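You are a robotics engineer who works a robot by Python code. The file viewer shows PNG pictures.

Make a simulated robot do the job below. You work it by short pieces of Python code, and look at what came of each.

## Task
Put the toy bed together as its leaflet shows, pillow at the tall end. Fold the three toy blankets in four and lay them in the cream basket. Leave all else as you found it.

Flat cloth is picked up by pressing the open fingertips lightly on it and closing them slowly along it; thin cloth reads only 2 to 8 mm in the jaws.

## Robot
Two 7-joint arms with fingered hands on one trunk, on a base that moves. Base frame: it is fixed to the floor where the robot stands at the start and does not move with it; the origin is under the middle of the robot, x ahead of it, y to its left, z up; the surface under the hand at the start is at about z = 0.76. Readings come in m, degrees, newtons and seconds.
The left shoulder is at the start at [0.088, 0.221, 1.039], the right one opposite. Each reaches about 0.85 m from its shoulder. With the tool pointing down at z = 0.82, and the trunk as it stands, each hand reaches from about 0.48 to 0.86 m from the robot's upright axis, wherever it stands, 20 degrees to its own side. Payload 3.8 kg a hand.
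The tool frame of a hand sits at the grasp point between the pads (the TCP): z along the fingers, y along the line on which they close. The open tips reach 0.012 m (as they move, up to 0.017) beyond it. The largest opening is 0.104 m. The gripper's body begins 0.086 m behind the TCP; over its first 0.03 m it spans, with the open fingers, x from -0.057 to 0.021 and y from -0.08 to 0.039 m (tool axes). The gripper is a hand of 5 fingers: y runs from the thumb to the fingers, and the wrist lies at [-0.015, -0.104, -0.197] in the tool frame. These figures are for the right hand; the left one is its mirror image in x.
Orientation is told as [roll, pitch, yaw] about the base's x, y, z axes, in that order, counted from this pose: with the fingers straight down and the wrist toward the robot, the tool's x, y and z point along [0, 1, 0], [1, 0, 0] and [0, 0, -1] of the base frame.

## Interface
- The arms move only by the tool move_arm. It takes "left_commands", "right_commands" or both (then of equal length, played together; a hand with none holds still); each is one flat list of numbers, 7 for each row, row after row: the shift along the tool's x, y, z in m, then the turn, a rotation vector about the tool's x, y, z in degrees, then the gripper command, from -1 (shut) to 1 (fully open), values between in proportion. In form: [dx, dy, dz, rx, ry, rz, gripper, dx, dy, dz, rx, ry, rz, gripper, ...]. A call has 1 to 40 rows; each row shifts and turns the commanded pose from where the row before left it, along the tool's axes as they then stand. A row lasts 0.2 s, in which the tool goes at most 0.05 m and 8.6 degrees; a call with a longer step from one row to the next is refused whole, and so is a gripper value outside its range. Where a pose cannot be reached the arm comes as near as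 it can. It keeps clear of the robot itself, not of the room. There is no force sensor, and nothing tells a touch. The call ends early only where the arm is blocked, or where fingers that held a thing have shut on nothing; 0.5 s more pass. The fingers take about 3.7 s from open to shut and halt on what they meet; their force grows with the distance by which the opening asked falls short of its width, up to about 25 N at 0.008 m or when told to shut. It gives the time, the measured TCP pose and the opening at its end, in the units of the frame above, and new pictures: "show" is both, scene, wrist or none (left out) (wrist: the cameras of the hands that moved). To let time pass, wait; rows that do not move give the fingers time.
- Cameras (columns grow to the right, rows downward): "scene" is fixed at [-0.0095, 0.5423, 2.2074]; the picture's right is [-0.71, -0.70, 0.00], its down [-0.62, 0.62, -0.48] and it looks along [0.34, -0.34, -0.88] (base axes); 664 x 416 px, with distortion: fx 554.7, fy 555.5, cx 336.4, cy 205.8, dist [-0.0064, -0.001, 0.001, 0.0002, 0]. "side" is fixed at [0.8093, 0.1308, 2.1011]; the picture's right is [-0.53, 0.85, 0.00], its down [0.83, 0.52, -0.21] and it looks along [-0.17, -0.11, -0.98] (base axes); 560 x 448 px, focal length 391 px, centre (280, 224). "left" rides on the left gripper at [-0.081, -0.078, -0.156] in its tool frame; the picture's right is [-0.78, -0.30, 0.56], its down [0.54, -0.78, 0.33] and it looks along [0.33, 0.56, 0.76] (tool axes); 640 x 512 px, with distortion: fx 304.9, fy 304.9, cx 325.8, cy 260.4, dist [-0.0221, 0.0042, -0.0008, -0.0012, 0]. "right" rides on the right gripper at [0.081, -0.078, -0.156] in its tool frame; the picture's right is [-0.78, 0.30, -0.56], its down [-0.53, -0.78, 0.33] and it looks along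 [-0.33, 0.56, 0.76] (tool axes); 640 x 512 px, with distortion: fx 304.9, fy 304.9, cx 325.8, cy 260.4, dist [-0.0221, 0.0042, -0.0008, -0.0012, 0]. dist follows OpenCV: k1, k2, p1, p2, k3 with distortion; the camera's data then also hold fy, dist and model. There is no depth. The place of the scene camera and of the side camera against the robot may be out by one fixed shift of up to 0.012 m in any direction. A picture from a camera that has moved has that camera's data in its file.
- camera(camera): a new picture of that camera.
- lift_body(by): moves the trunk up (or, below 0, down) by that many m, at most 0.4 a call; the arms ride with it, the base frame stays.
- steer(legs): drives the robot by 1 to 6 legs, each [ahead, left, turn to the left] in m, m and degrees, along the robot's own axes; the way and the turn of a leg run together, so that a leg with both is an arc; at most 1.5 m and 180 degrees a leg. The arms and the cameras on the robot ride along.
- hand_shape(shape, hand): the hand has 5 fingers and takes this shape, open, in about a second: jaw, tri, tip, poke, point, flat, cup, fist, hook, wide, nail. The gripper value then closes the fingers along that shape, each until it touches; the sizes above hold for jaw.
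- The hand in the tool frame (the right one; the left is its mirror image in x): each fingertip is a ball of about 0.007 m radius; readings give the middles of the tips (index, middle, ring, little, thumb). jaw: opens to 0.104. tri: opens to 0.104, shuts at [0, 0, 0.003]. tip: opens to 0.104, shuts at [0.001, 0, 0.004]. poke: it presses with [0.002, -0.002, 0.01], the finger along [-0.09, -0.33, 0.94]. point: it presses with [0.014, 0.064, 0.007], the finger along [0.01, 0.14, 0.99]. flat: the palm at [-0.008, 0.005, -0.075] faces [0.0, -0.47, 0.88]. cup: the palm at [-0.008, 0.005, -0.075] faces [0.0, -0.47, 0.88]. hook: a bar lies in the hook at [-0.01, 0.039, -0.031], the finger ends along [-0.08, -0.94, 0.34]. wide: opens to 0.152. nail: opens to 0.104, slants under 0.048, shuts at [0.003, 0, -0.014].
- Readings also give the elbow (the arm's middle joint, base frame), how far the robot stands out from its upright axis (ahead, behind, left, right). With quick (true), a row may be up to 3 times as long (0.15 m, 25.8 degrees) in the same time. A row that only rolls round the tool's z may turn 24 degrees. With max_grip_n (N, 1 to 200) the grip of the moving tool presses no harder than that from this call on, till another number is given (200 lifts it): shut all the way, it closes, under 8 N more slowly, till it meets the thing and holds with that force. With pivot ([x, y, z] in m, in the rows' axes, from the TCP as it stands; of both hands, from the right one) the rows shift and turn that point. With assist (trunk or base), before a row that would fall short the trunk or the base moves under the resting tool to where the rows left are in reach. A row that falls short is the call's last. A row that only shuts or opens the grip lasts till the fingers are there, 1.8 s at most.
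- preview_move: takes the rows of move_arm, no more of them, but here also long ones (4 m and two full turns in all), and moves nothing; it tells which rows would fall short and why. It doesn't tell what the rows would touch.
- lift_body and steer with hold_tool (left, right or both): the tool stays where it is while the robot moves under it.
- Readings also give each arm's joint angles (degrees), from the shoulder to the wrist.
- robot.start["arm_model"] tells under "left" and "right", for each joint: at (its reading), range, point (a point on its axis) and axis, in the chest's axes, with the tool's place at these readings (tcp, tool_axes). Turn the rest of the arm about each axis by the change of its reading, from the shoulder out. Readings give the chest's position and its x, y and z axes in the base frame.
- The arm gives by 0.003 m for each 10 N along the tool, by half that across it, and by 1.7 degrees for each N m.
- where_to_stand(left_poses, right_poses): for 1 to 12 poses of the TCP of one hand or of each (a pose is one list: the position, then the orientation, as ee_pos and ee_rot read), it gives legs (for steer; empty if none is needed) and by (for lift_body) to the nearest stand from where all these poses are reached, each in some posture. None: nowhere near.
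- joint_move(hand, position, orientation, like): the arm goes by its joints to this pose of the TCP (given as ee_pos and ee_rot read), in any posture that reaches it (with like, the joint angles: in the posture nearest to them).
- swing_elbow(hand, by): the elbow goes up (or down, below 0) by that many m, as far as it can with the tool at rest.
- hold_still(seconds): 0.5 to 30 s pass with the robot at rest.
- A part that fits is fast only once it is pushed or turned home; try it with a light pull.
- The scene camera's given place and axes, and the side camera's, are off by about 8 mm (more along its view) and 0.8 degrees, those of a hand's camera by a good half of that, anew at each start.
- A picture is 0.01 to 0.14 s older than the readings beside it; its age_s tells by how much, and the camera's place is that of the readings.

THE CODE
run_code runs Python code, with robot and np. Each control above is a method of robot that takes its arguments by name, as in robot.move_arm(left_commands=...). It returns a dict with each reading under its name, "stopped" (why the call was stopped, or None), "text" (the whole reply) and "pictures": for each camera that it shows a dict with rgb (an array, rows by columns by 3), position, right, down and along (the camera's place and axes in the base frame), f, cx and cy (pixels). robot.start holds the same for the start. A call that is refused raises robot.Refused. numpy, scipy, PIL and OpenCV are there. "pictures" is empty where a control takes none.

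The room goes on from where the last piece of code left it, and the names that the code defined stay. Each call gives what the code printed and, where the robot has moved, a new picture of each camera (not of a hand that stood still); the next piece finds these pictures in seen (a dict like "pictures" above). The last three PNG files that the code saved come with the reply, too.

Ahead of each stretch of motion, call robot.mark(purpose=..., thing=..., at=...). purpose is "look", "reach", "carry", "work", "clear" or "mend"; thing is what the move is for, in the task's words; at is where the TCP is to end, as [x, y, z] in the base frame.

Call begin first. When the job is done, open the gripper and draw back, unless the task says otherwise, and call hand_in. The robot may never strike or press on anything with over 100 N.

Request:
begin()

```text
The code runs in /workdir/runs/start0.
time: 0.0
left_ee_pos: [0.5255, 0.1247, 1.0014]
left_ee_rot: [-0.3, -0.1, -0.3]
left_gripper_width: 0.1037
left_shape: jaw
left_fingertips: [[-0.0056, 0.0583, 0.003], [0.0108, 0.0591, 0.0046], [0.0282, 0.0603, -0.0005], [0.0429, 0.0579, -0.0185], [0.0002, -0.0587, 0.0016]]
left_joint angles: [109.2, 47.5, -65.5, 116.6, 69.6, -97.8, 62.6]
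left_elbow: [0.3041, 0.4177, 1.0639]
right_ee_pos: [0.5249, -0.2697, 1.0275]
right_ee_rot: [-0.1, 0.5, 0.3]
right_gripper_width: 0.1037
right_shape: jaw
right_fingertips: [[0.0067, 0.059, 0.0027], [-0.0113, 0.0588, 0.0036], [-0.0277, 0.0597, 0.0004], [-0.0429, 0.0571, -0.0188], [-0.0002, -0.0589, 0.0023]]
right_joint angles: [98.3, 65.5, -47.8, 114.0, -105.0, 97.4, -139.2]
right_elbow: [0.23, -0.4779, 1.04]
trunk travel left (down, up): [-0.131, 0.326]
robot x, y, heading: [0.0016, 0.0013, -0.0]
stands out: [0.6, 0.32, 0.49, 0.56]
chest position: [0.0496, 0.0, 1.05]
chest axes: [[0.962, 0.0, -0.2731], [0.0, 1.0, 0.0], [0.2731, 0.0, 0.962]]
at 0 s; pictures: scene, right, left, side
```

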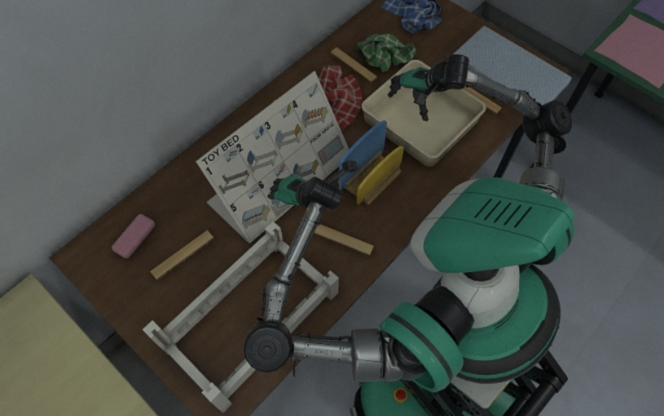

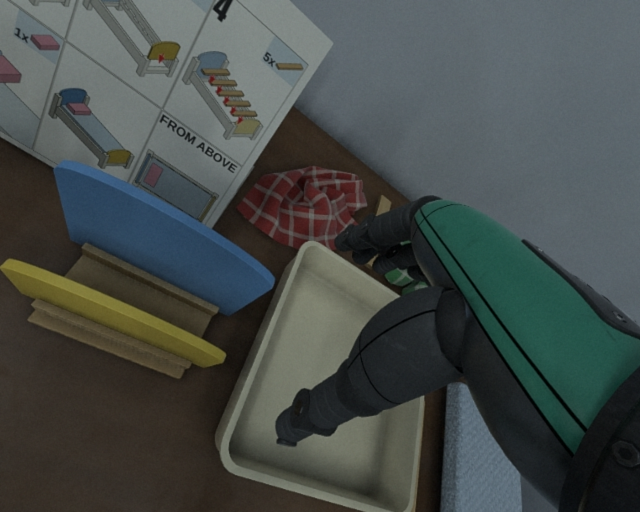

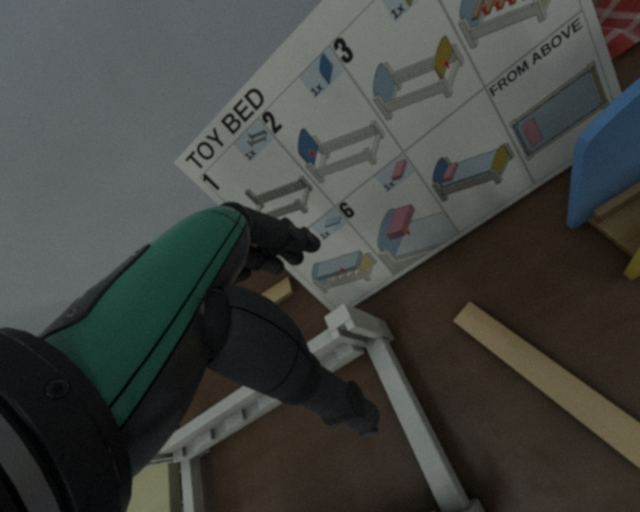

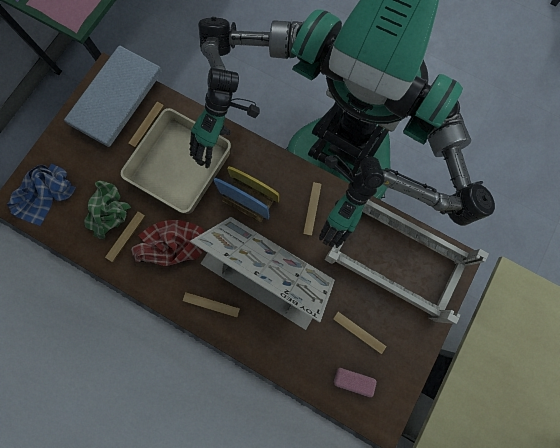

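```python
import cv2, numpy as np
from PIL import Image
print(robot.start.keys())
print(robot.start['text'])
for k,v in robot.start['pictures'].items():
    print(k,{a:(b.shape if a=='rgb' else b) for a,b in v.items()})
print(robot.start['arm_model'])
def up(img,box,s,name,g=0.7):
    x0,y0,x1,y1=box
    c=img[y0:y1,x0:x1]
    c=cv2.resize(c,None,fx=s,fy=s,interpolation=cv2.INTER_CUBIC)
    c=(255*(c/255.)**g).clip(0,255).astype(np.uint8)
    Image.fromarray(c).save(name)
P0=robot.start['pictures']
up(P0['left']['rgb'],(160,0,640,330),3,'a.png')
up(P0['right']['rgb'],(0,0,400,400),3,'b.png')
up(P0['scene']['rgb'],(180,50,380,260),6,'c.png')
```

```text
dict_keys(['stopped', 'text', 'time', 'left_ee_pos', 'left_ee_rot', 'left_gripper_width', 'left_shape', 'left_fingertips', 'left_joint angles', 'left_elbow', 'right_ee_pos', 'right_ee_rot', 'right_gripper_width', 'right_shape', 'right_fingertips', 'right_joint angles', 'right_elbow', 'trunk travel left (down, up)', 'robot x, y, heading', 'stands out', 'chest position', 'chest axes', 'pictures', 'arm_model'])
time: 0.0
left_ee_pos: [0.5255, 0.1247, 1.0014]
left_ee_rot: [-0.3, -0.1, -0.3]
left_gripper_width: 0.1037
left_shape: jaw
left_fingertips: [[-0.0056, 0.0583, 0.003], [0.0108, 0.0591, 0.0046], [0.0282, 0.0603, -0.0005], [0.0429, 0.0579, -0.0185], [0.0002, -0.0587, 0.0016]]
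left_joint angles: [109.2, 47.5, -65.5, 116.6, 69.6, -97.8, 62.6]
left_elbow: [0.3041, 0.4177, 1.0639]
right_ee_pos: [0.5249, -0.2697, 1.0275]
right_ee_rot: [-0.1, 0.5, 0.3]
right_gripper_width: 0.1037
right_shape: jaw
right_fingertips: [[0.0067, 0.059, 0.0027], [-0.0113, 0.0588, 0.0036], [-0.0277, 0.0597, 0.0004], [-0.0429, 0.0571, -0.0188], [-0.0002, -0.0589, 0.0023]]
right_joint angles: [98.3, 65.5, -47.8, 114.0, -105.0, 97.4, -139.2]
right_elbow: [0.23, -0.4779, 1.04]
trunk travel left (down, up): [-0.131, 0.326]
robot x, y, heading: [0.0016, 0.0013, -0.0]
stands out: [0.6, 0.32, 0.49, 0.56]
chest position: [0.0496, 0.0, 1.05]
chest axes: [[0.962, 0.0, -0.2731], [0.0, 1.0, 0.0], [0.2731, 0.0, 0.962]]
scene {'position': array([-0.0095,  0.5423,  2.2074]), 'right': array([-0.7106, -0.7036,  0.    ]), 'down': array([-0.6176,  0.6237, -0.4792]), 'along': array([ 0.3372, -0.3405, -0.8777]), 'f': 554.7, 'cx': 336.4, 'cy': 205.8, 'fy': 555.5, 'dist': array([-0.0064, -0.001 ,  0.001 ,  0.0002,  0.    ]), 'model': 'radial', 'age_s': 0.112, 'rgb': (416, 664, 3)}
right {'position': array([ 0.4482, -0.1885,  1.185 ]), 'right': array([ 0.3046, -0.7738,  0.5553]), 'down': array([-0.7766, -0.5394, -0.3257]), 'along': array([ 0.5516, -0.332 , -0.7652]), 'f': 304.9, 'cx': 325.8, 'cy': 260.4, 'fy': 304.9, 'dist': array([-0.0221,  0.0042, -0.0008, -0.0012,  0.    ]), 'model': 'radial', 'age_s': 0.045, 'rgb': (512, 640, 3)}
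left {'position': array([0.4472, 0.0454, 1.1569]), 'right': array([-0.2994, -0.7769, -0.554 ]), 'down': array([-0.7728,  0.538 , -0.3368]), 'along': array([ 0.5596,  0.3272, -0.7614]), 'f': 304.9, 'cx': 325.8, 'cy': 260.4, 'fy': 304.9, 'dist': array([-0.0221,  0.0042, -0.0008, -0.0012,  0.    ]), 'model': 'radial', 'age_s': 0.049, 'rgb': (512, 640, 3)}
side {'position': array([0.8093, 0.1308, 2.1011]), 'right': array([-0.5317,  0.8469,  0.    ]), 'down': array([ 0.8287,  0.5203, -0.2062]), 'along': array([-0.1746, -0.1096, -0.9785]), 'f': 391.1, 'cx': 280.0, 'cy': 224.0, 'age_s': 0.109, 'rgb': (448, 560, 3)}
{'left': {'at': [109.22, 47.52, -65.49, 116.58, 69.63, -97.85, 62.63], 'range': [[-66.0, 170.0], [-23.0, 147.0], [-147.0, 147.0], [2.0, 144.0], [-164.0, 164.0], [-115.0, 115.0], [-172.0, 172.0]], 'point': [[0.0396, 0.1521, 0.0002], [0.0396, 0.2211, 0.0002], [0.0955, 0.2857, 0.0197], [0.2405, 0.4183, 0.0833], [0.2806, 0.3374, 0.1444], [0.3161, 0.1412, 0.2444], [0.36, 0.1408, 0.2113]], 'axis': [[0.0, -1.0, 0.0], [-0.3295, 0.0, 0.9441], [-0.6377, -0.7375, -0.2225], [0.5887, -0.2802, -0.7582], [-0.159, 0.8795, -0.4485], [-0.5381, -0.4581, -0.7075], [-0.7983, 0.0075, 0.6022]], 'slides': [False, False, False, False, False, False, False], 'tcp': [0.4707, 0.1246, 0.0835], 'tool_axes': [[0.0071, 1.0, -0.003], [0.9614, -0.006, 0.2751], [0.2751, -0.0049, -0.9614]]}, 'right': {'at': [98.29, 65.5, -47.82, 114.05, -105.0, 97.36, -139.22], 'range': [[-66.0, 170.0], [-23.0, 147.0], [-147.0, 147.0], [2.0, 144.0], [-164.0, 164.0], [-115.0, 115.0], [-172.0, 172.0]], 'point': [[0.0396, -0.152, 0.0002], [0.0396, -0.2211, 0.0002], [0.0756, -0.3008, 0.0054], [0.1763, -0.4777, 0.0402], [0.2314, -0.4302, 0.1215], [0.3102, -0.2849, 0.2712], [0.3538, -0.2848, 0.2376]], 'axis': [[0.0, -1.0, 0.0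], [0.1444, 0.0, -0.9895], [0.4104, -0.9099, 0.0599], [-0.7116, -0.2785, 0.6451], [0.3536, 0.6515, 0.6713], [-0.4024, 0.7537, -0.5196], [0.7922, 0.0022, -0.6103]], 'slides': [False, False, False, False, False, False, False], 'tcp': [0.4632, -0.2696, 0.1087], 'tool_axes': [[-0.005, 1.0, -0.0029], [0.9641, 0.0056, 0.2654], [0.2654, -0.0015, -0.9641]]}}
at 0 s; pictures: a.png, b.png, c.png
```

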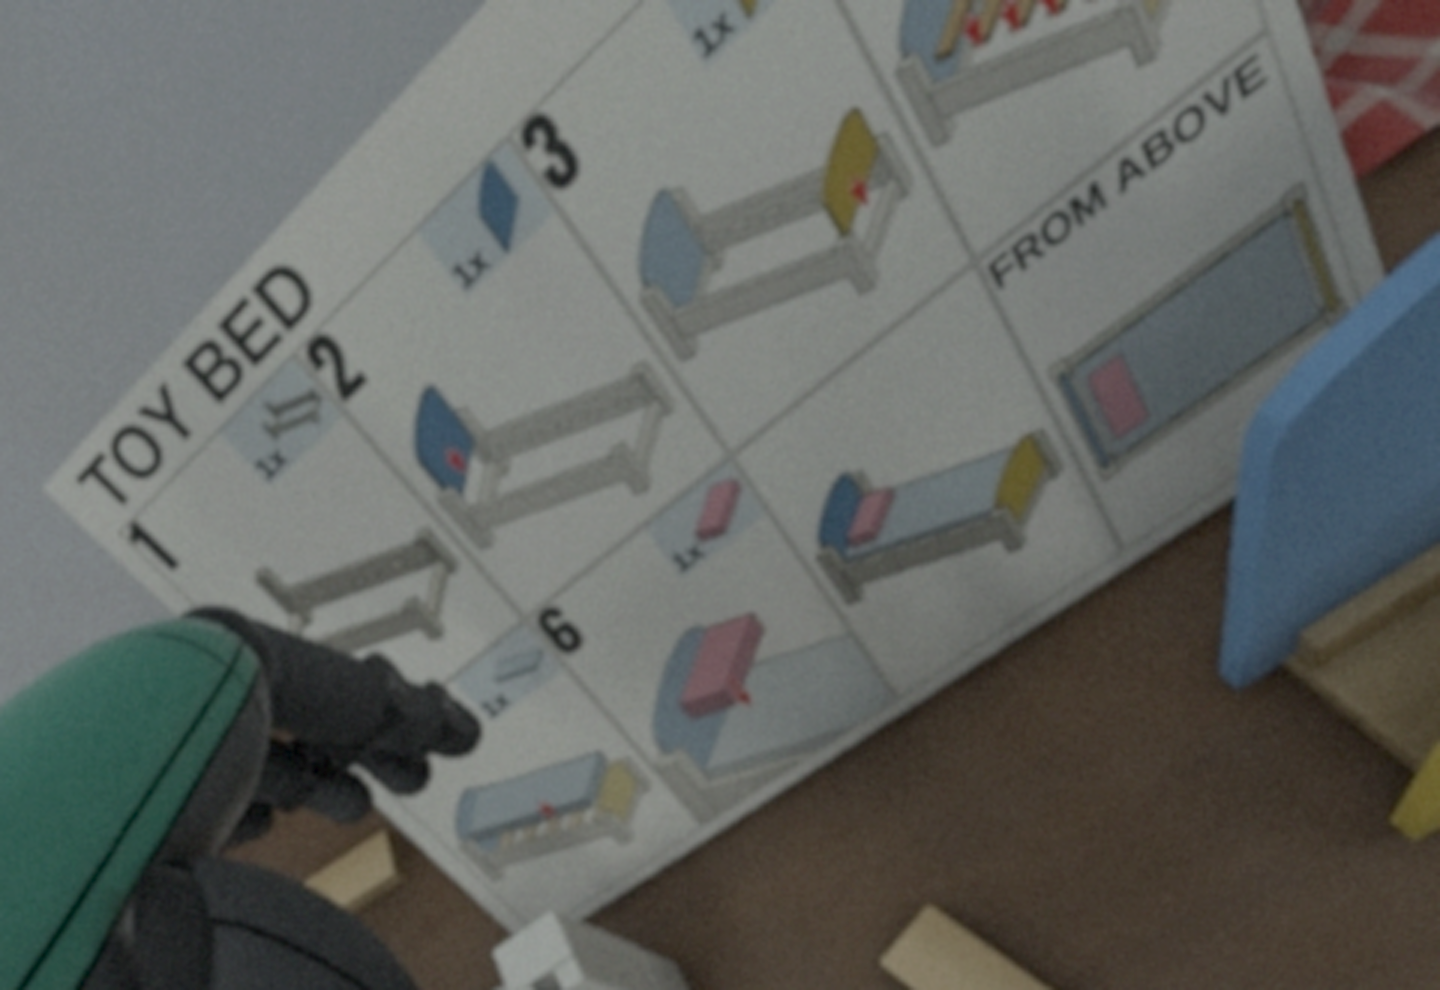

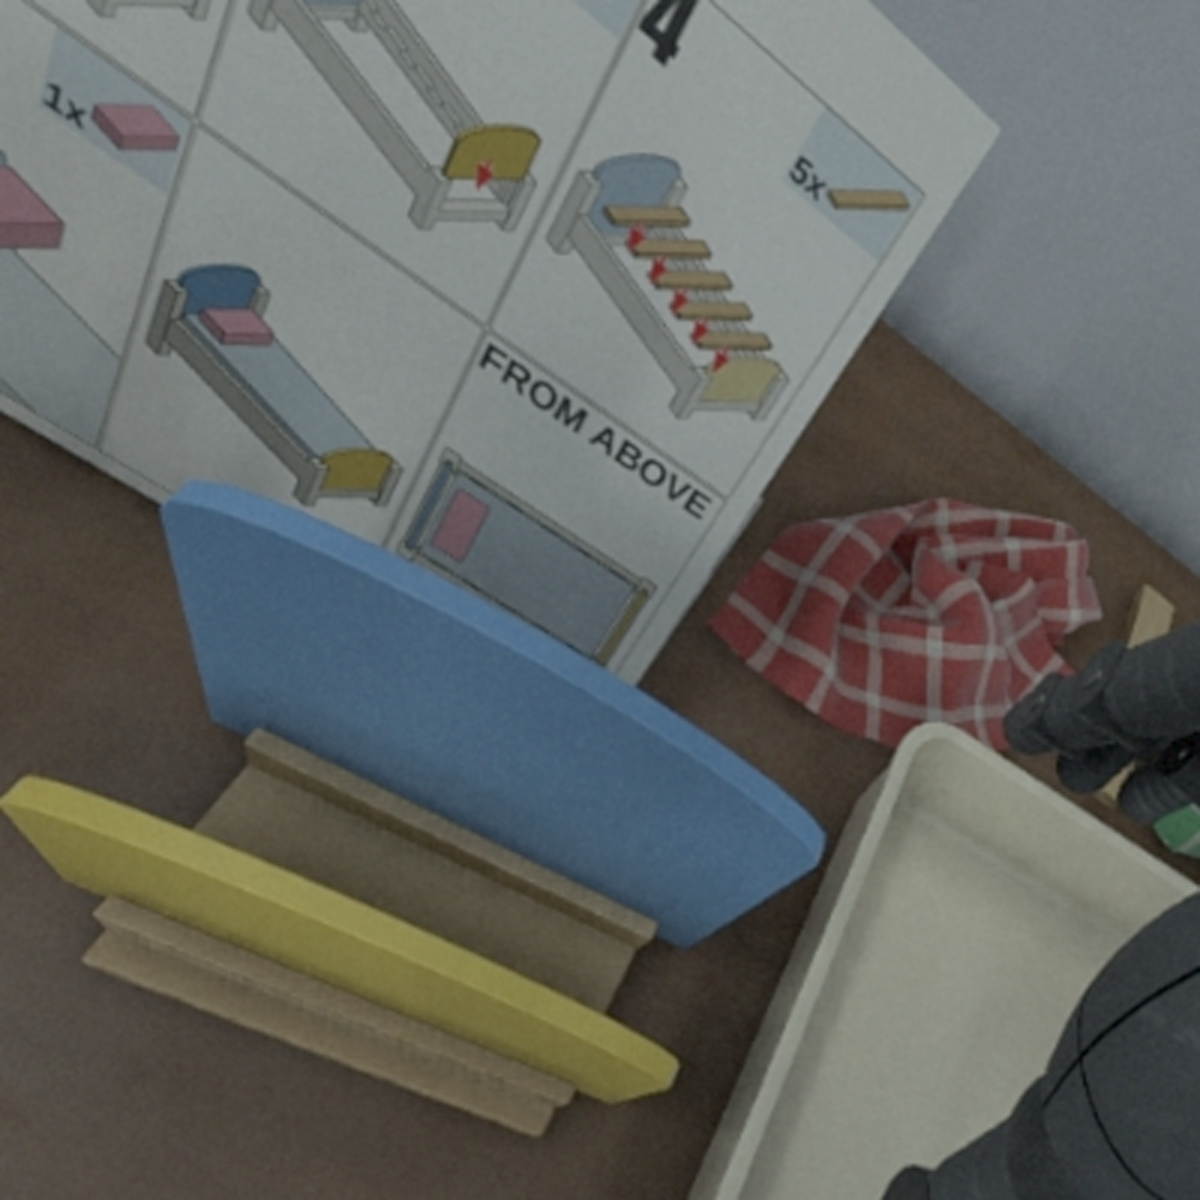

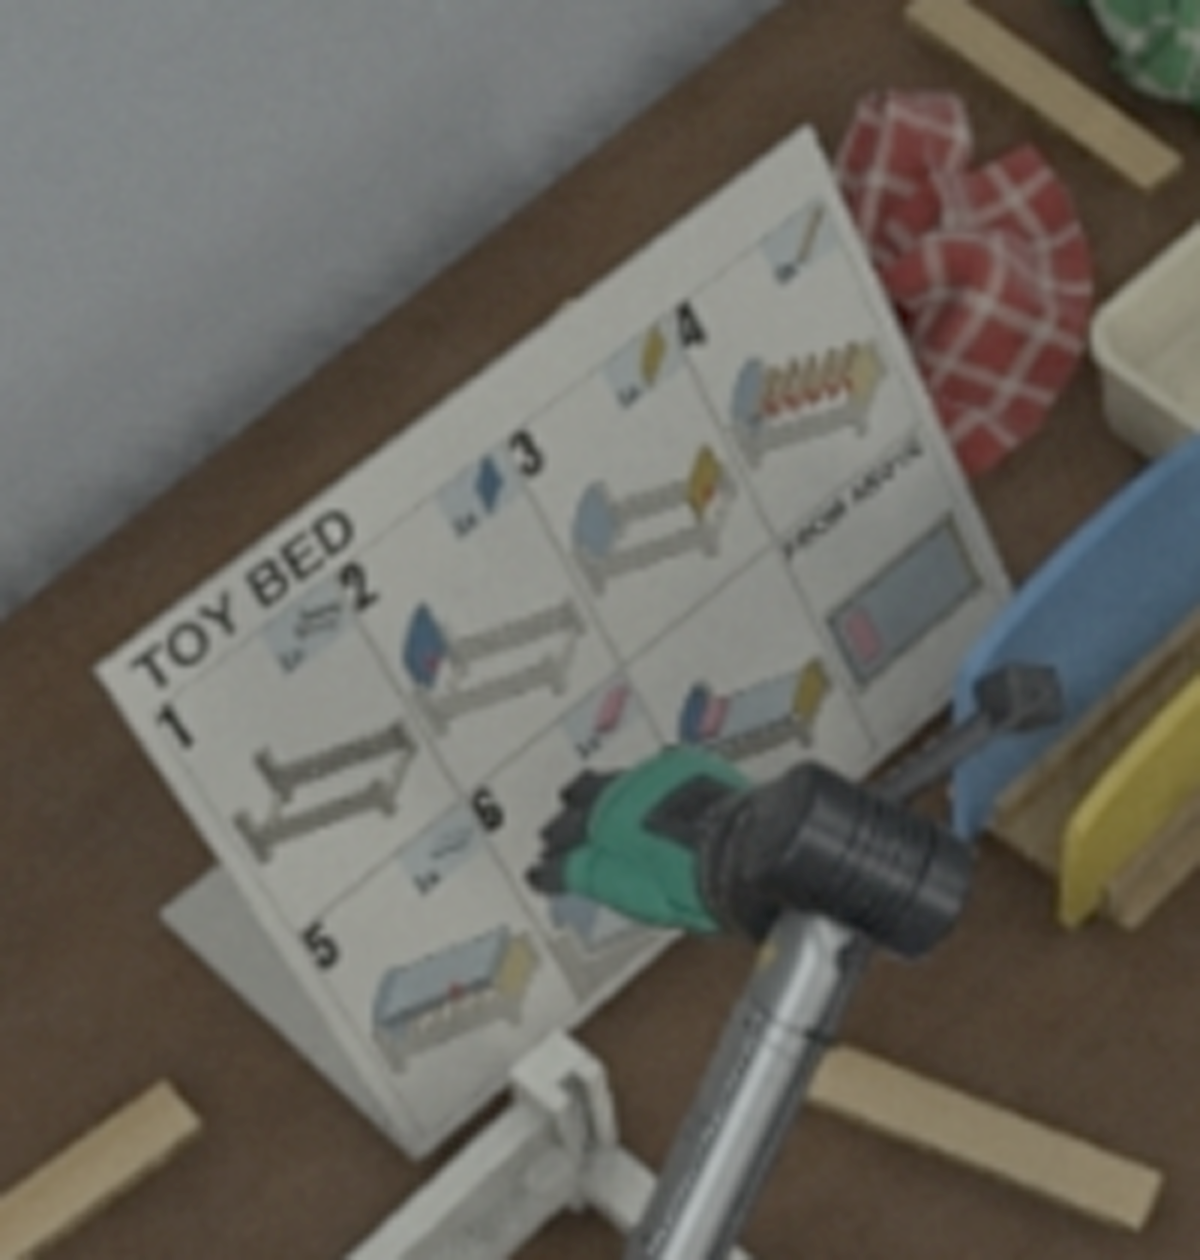

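```python
from scipy.spatial.transform import Rotation as Rot
import time, copy
def K_of(c):
    return np.array([[c['f'],0,c['cx']],[0,c.get('fy',c['f']),c['cy']],[0,0,1.]])
def D_of(c):
    return np.array(c.get('dist',np.zeros(5)),float)
def Rc(c):
    M=np.array([c['right'],c['down'],c['along']],float)
    u,s,vt=np.linalg.svd(M); return u@vt
def proj(c,P):
    P=np.atleast_2d(np.array(P,float))
    q=(P-c['position'])@Rc(c).T
    x=q[:,0]/q[:,2]; y=q[:,1]/q[:,2]
    k1,k2,p1,p2,k3=D_of(c)
    r2=x*x+y*y; f=1+k1*r2+k2*r2*r2+k3*r2**3
    xd=x*f+2*p1*x*y+p2*(r2+2*x*x); yd=y*f+p1*(r2+2*y*y)+2*p2*x*y
    K=K_of(c)
    out=np.stack([K[0,0]*xd+K[0,2],K[1,1]*yd+K[1,2]],1)
    out[q[:,2]<=0.01]=-1e4
    return out
def ray(c,uv):
    p=cv2.undistortPoints(np.array(uv,float).reshape(-1,1,2),K_of(c),D_of(c)).reshape(-1,2)
    d=np.c_[p,np.ones(len(p))]@Rc(c)
    return d/np.linalg.norm(d,axis=1)[:,None]
def onz(c,uv,z):
    d=ray(c,uv); t=(z-c['position'][2])/d[:,2]
    r=c['position']+d*t[:,None]
    return r[0] if np.array(uv).ndim==1 else r
def tri(obs):
    A=np.zeros((3,3));b=np.zeros(3)
    for c,uv in obs:
        d=ray(c,uv)[0];M=np.eye(3)-np.outer(d,d);A+=M;b+=M@c['position']
    p=np.linalg.solve(A,b)
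    return p,[np.round(proj(c,p)[0]-uv,1).tolist() for c,uv in obs]
def gam(img,g=0.7):
    return (255*(np.clip(img,0,255)/255.)**g).clip(0,255).astype(np.uint8)
def ortho(c,xr,yr,z,res=0.001,name=None,grid=0.05,g=0.7):
    # rows: x decreasing downward; columns: y decreasing to right
    xs=np.arange(xr[1],xr[0],-res); ys=np.arange(yr[1],yr[0],-res)
    X,Y=np.meshgrid(xs,ys,indexing='ij')
    uv=proj(c,np.c_[X.ravel(),Y.ravel(),np.full(X.size,z)]).reshape(X.shape+(2,)).astype(np.float32)
    im=gam(cv2.remap(c['rgb'],uv[...,0],uv[...,1],cv2.INTER_CUBIC),g).copy()
    if grid:
        ov=im.copy()
        for x in np.arange(np.ceil(xr[0]/grid)*grid,xr[1],grid):
            r=int(round((xr[1]-x)/res)); cv2.line(ov,(0,r),(im.shape[1],r),(255,255,0),1); cv2.putText(im,'%.2f'%x,(2,r-2),0,0.4,(255,255,0),1); cv2.putText(ov,'%.2f'%x,(2,r-2),0,0.4,(255,255,0),1)
        for y in np.arange(np.ceil(yr[0]/grid)*grid,yr[1],grid):
            r=int(round((yr[1]-y)/res)); cv2.line(ov,(r,0),(r,im.shape[0]),(255,255,0),1); cv2.putText(im,'%.2f'%y,(r+2,12),0,0.4,(255,255,0),1); cv2.putText(ov,'%.2f'%y,(r+2,12),0,0.4,(255,255,0),1)
        im=cv2.addWeighted(im,0.75,ov,0.25,0)
    if name: Image.fromarray(im).save(name)
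    return im
def snap(cam,n=6):
    acc=None
    for i in range(n):
        r=robot.camera(camera=cam); c=r['pictures'][cam]
        acc=c['rgb'].astype(np.float32) if acc is None else acc+c['rgb']
    c=dict(c); c['rgb']=(acc/n); return c
def zoom(c,box,s,name=None,step=10,g=0.7,pts=None):
    x0,y0,x1,y1=box
    im=c['rgb'][y0:y1,x0:x1].astype(np.float32)
    im=gam(cv2.resize(im,None,fx=s,fy=s,interpolation=cv2.INTER_CUBIC),g).copy()
    if step:
        for x in range((x0+step-1)//step*step,x1,step):
            u=int((x-x0+0.5)*s); cv2.line(im,(u,0),(u,6),(255,255,0),1); cv2.putText(im,str(x),(u-10,18),0,0.35,(255,255,0),1)
        for y in range((y0+step-1)//step*step,y1,step):
            u=int((y-y0+0.5)*s); cv2.line(im,(0,u),(6,u),(255,255,0),1); cv2.putText(im,str(y),(8,u+4),0,0.35,(255,255,0),1)
    if pts is not None:
        for u,v in pts:
            cv2.circle(im,(int((u-x0+.5)*s),int((v-y0+.5)*s)),3,(255,0,0),1)
    if name: Image.fromarray(im).save(name)
    return im
t=time.time()
S0={k:snap(k,8) for k in ['scene','side','left','right']}
print(time.time()-t)
r=robot.camera(camera='side'); print(r.keys(), r.get('time'))
ortho(S0['side'],(0.2,1.1),(-0.95,0.75),0.76,0.001,'a.png',0.1)
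ortho(S0['scene'],(0.2,1.1),(-0.95,0.75),0.76,0.001,'b.png',0.1)
```

```text
9.134315490722656
dict_keys(['stopped', 'text', 'taken', 'pictures']) None
at 0 s; pictures: a.png, b.png
```

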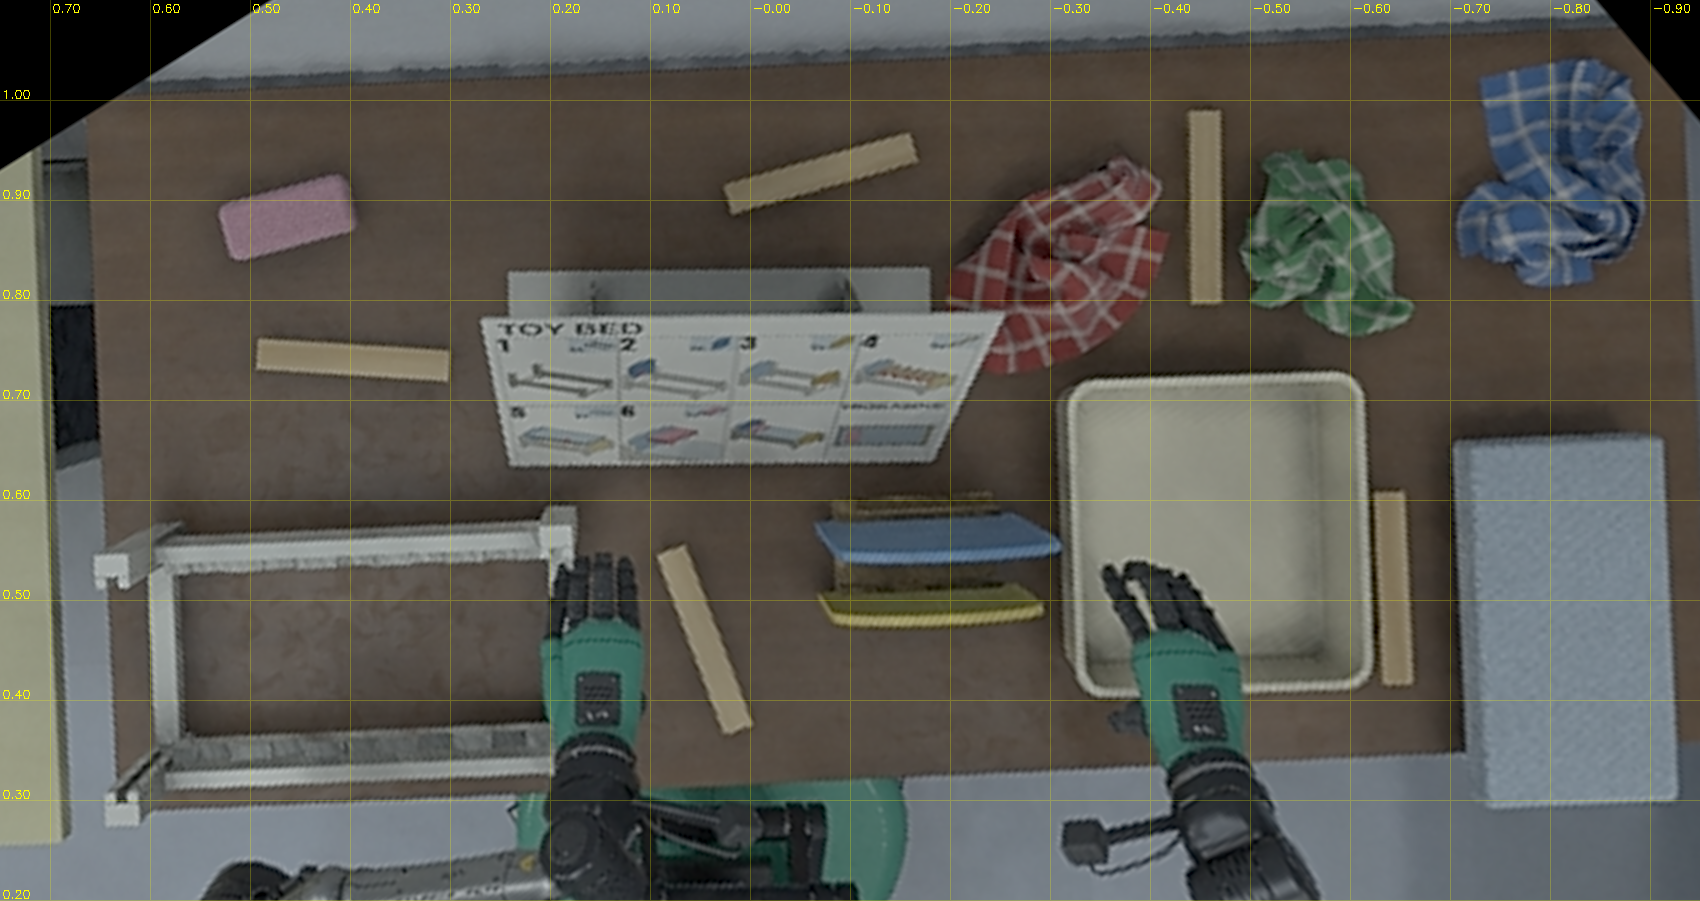

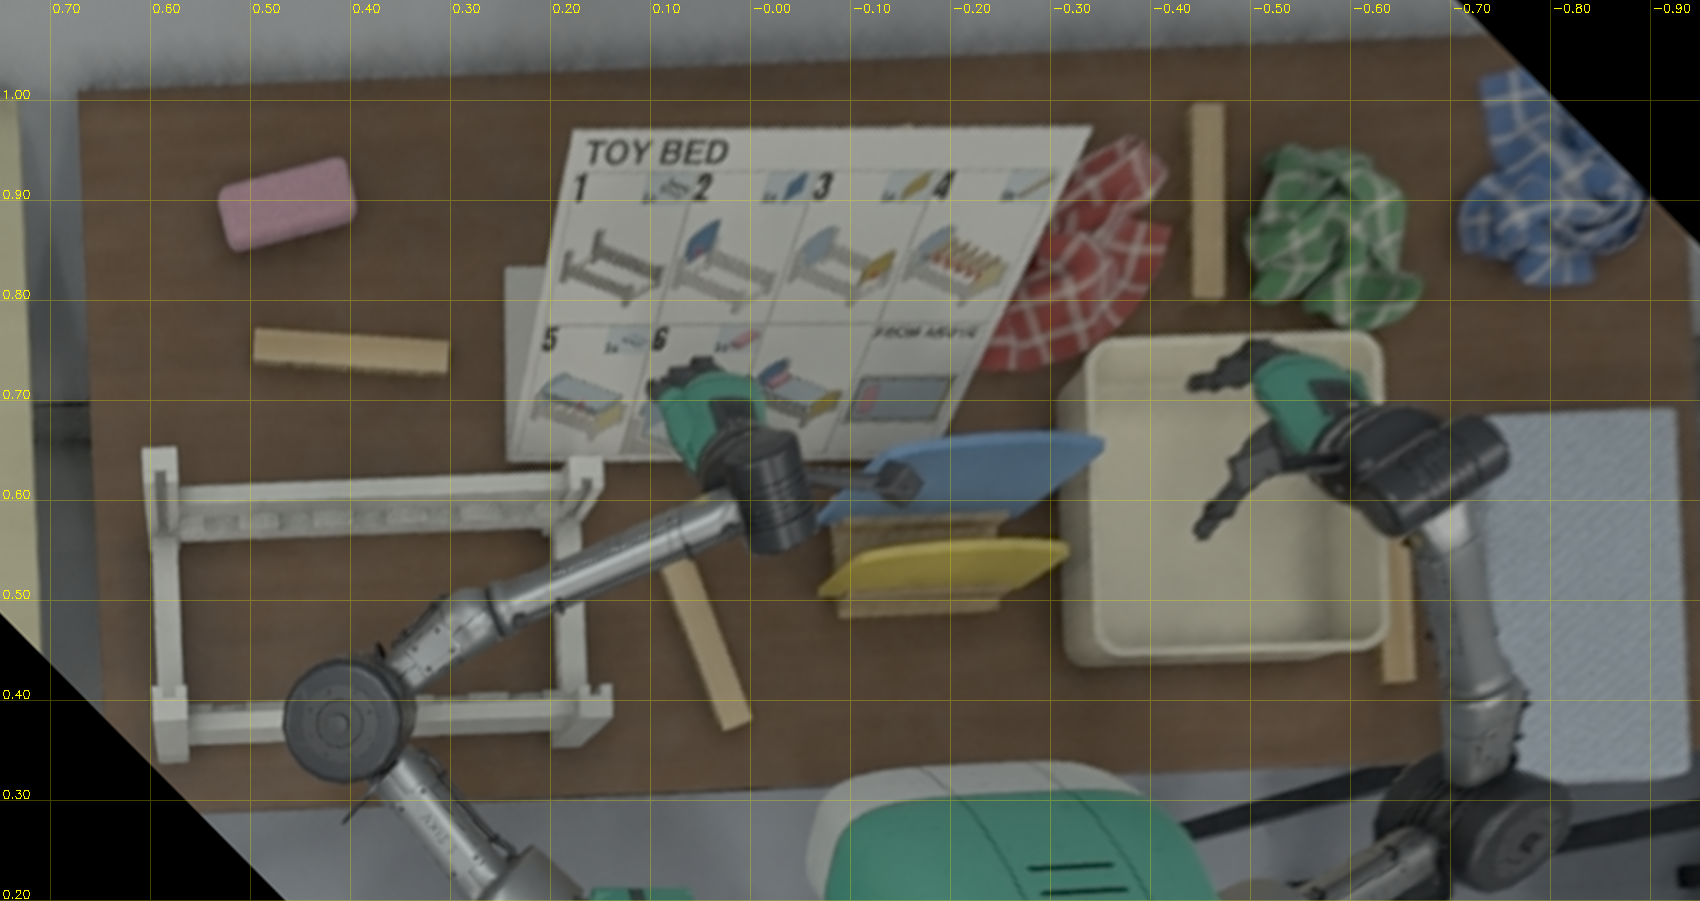

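```python
zoom(S0['scene'],(130,210,350,416),6,'a.png')
zoom(S0['side'],(310,180,500,335),7,'b.png')
zoom(S0['left'],(130,280,520,512),4,'c.png',step=20)
```

```text
at 0 s; pictures: a.png, b.png, c.png
```

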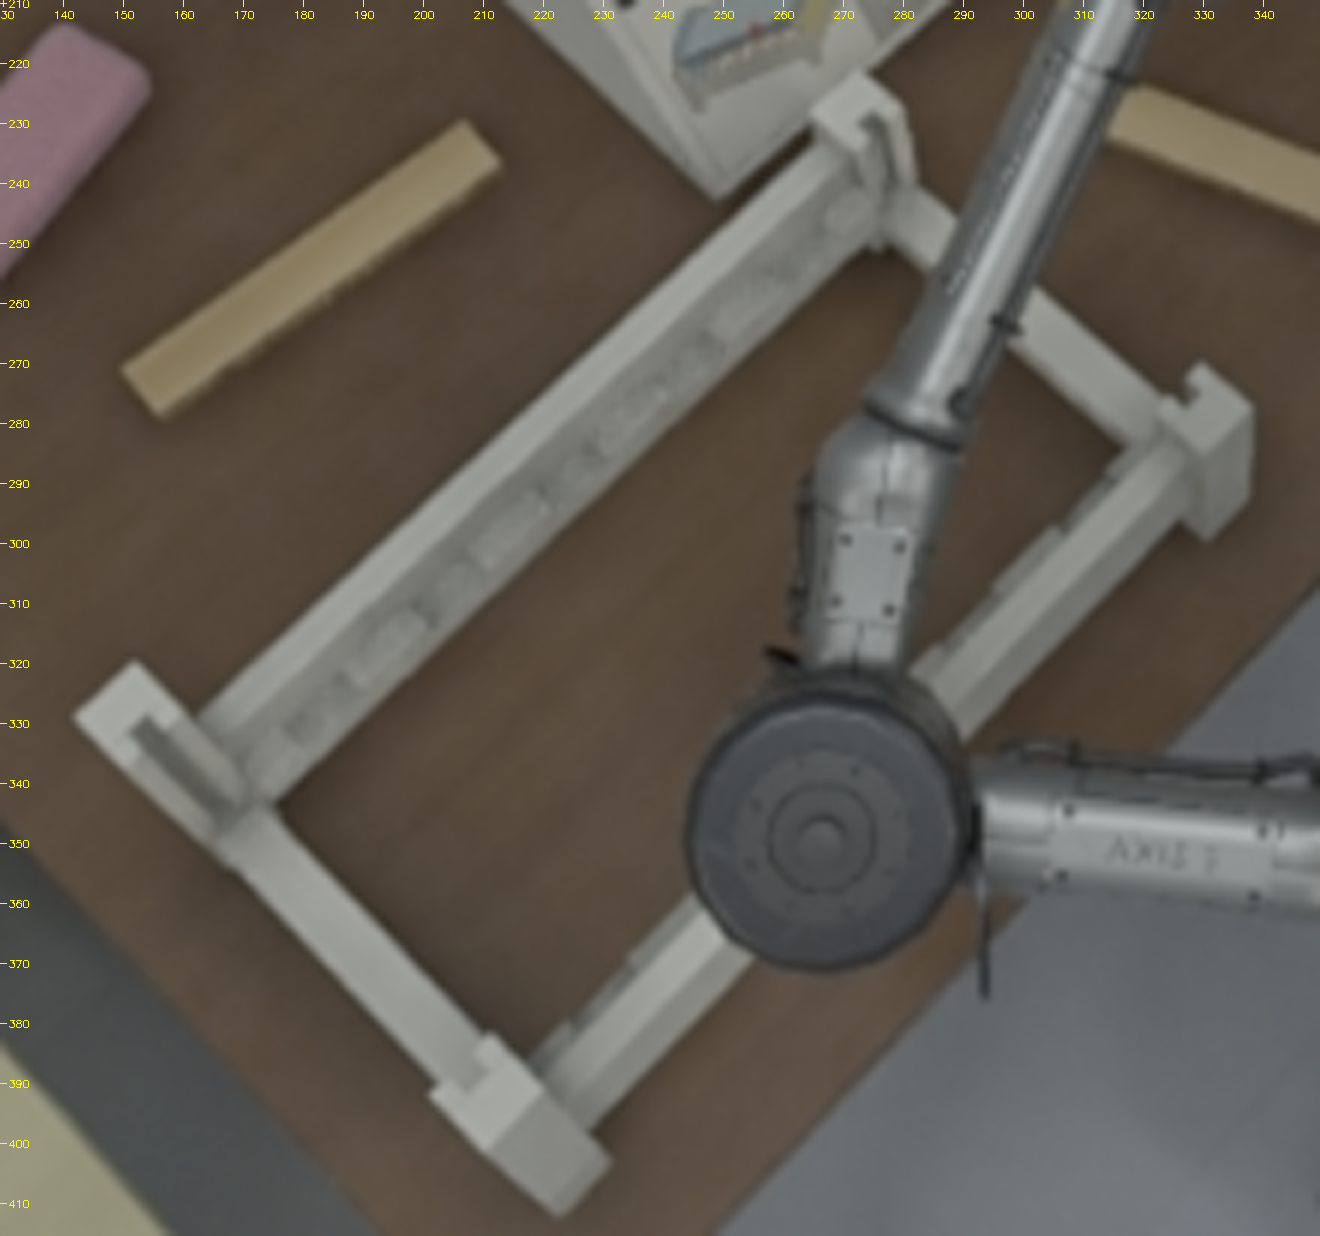

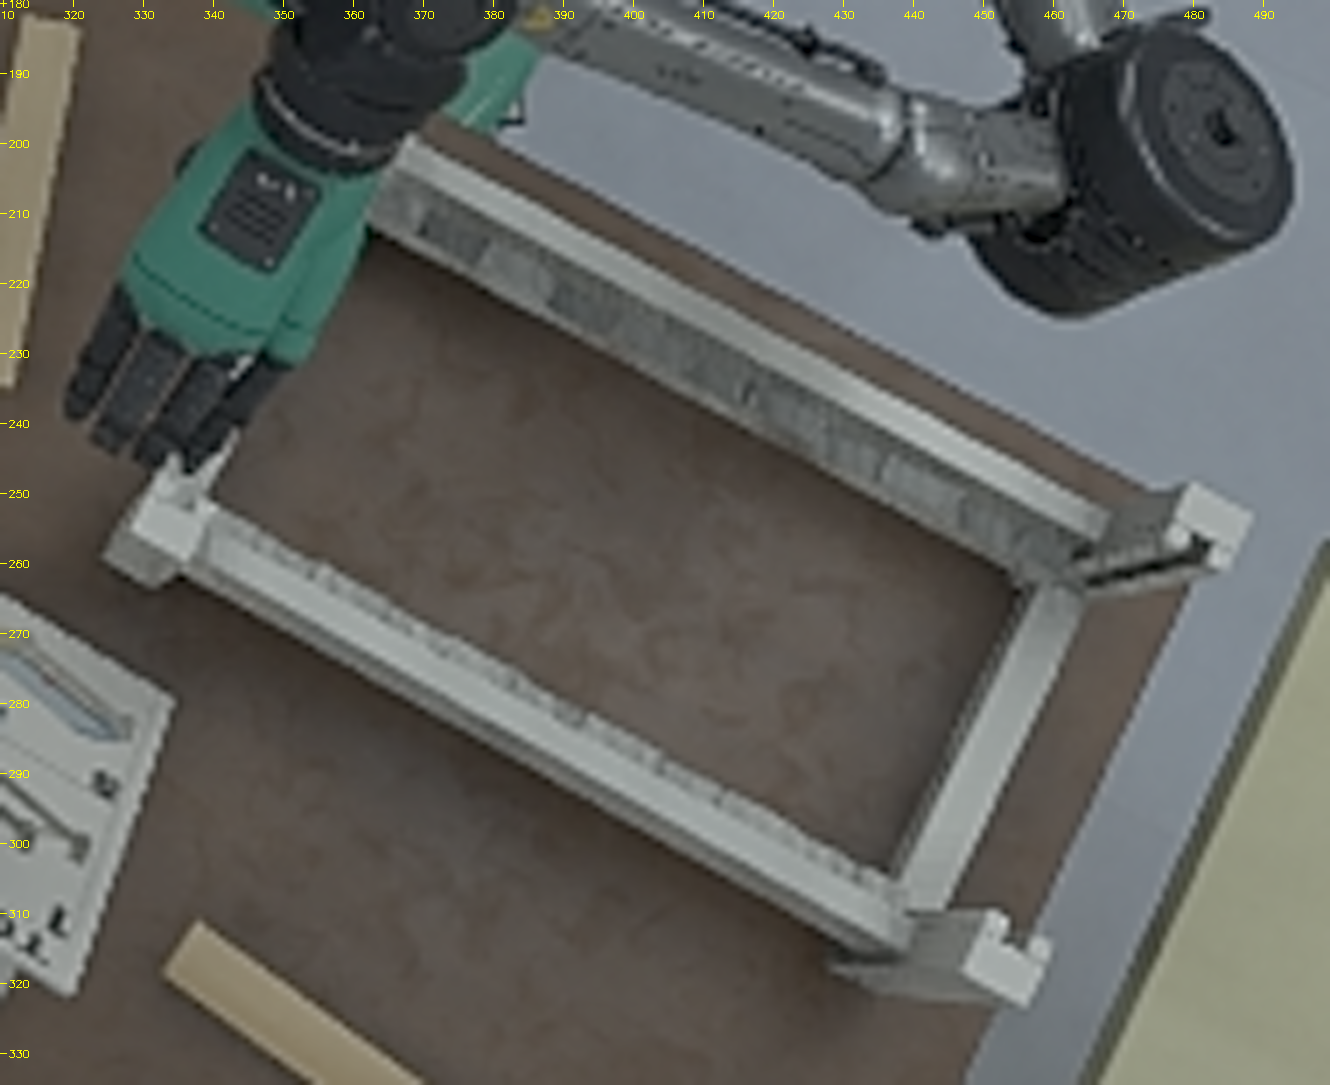

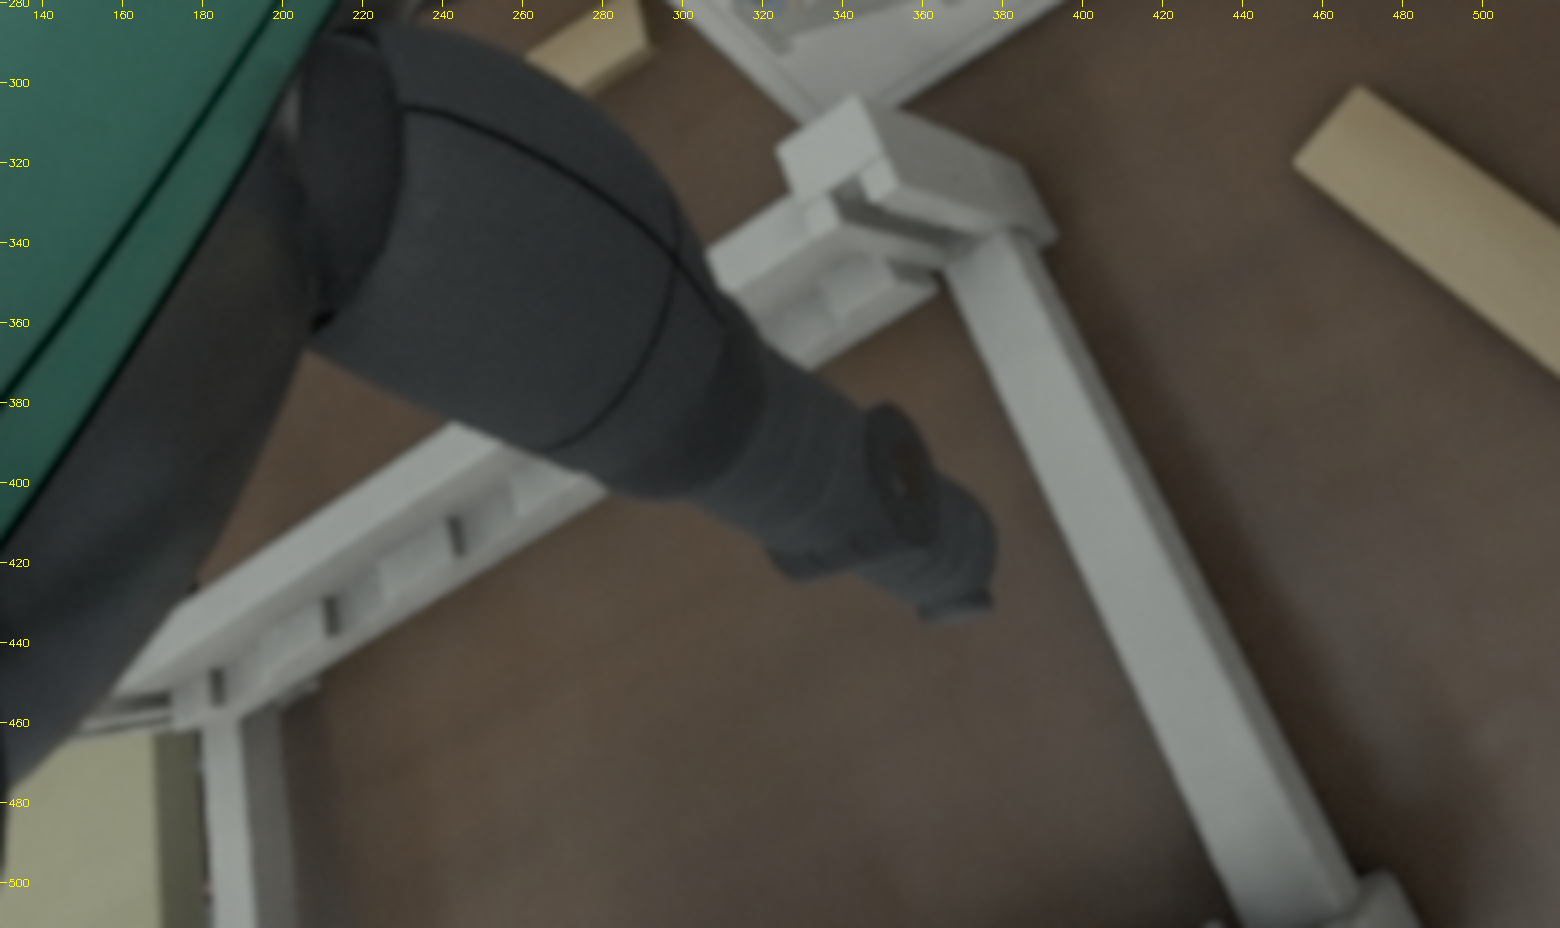

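```python
zoom(S0['scene'],(290,40,460,270),6,'a.png')
zoom(S0['side'],(170,150,350,335),7,'b.png')
zoom(S0['right'],(0,140,320,400),5,'c.png',step=10)
```

```text
at 0 s; pictures: a.png, b.png, c.png
```

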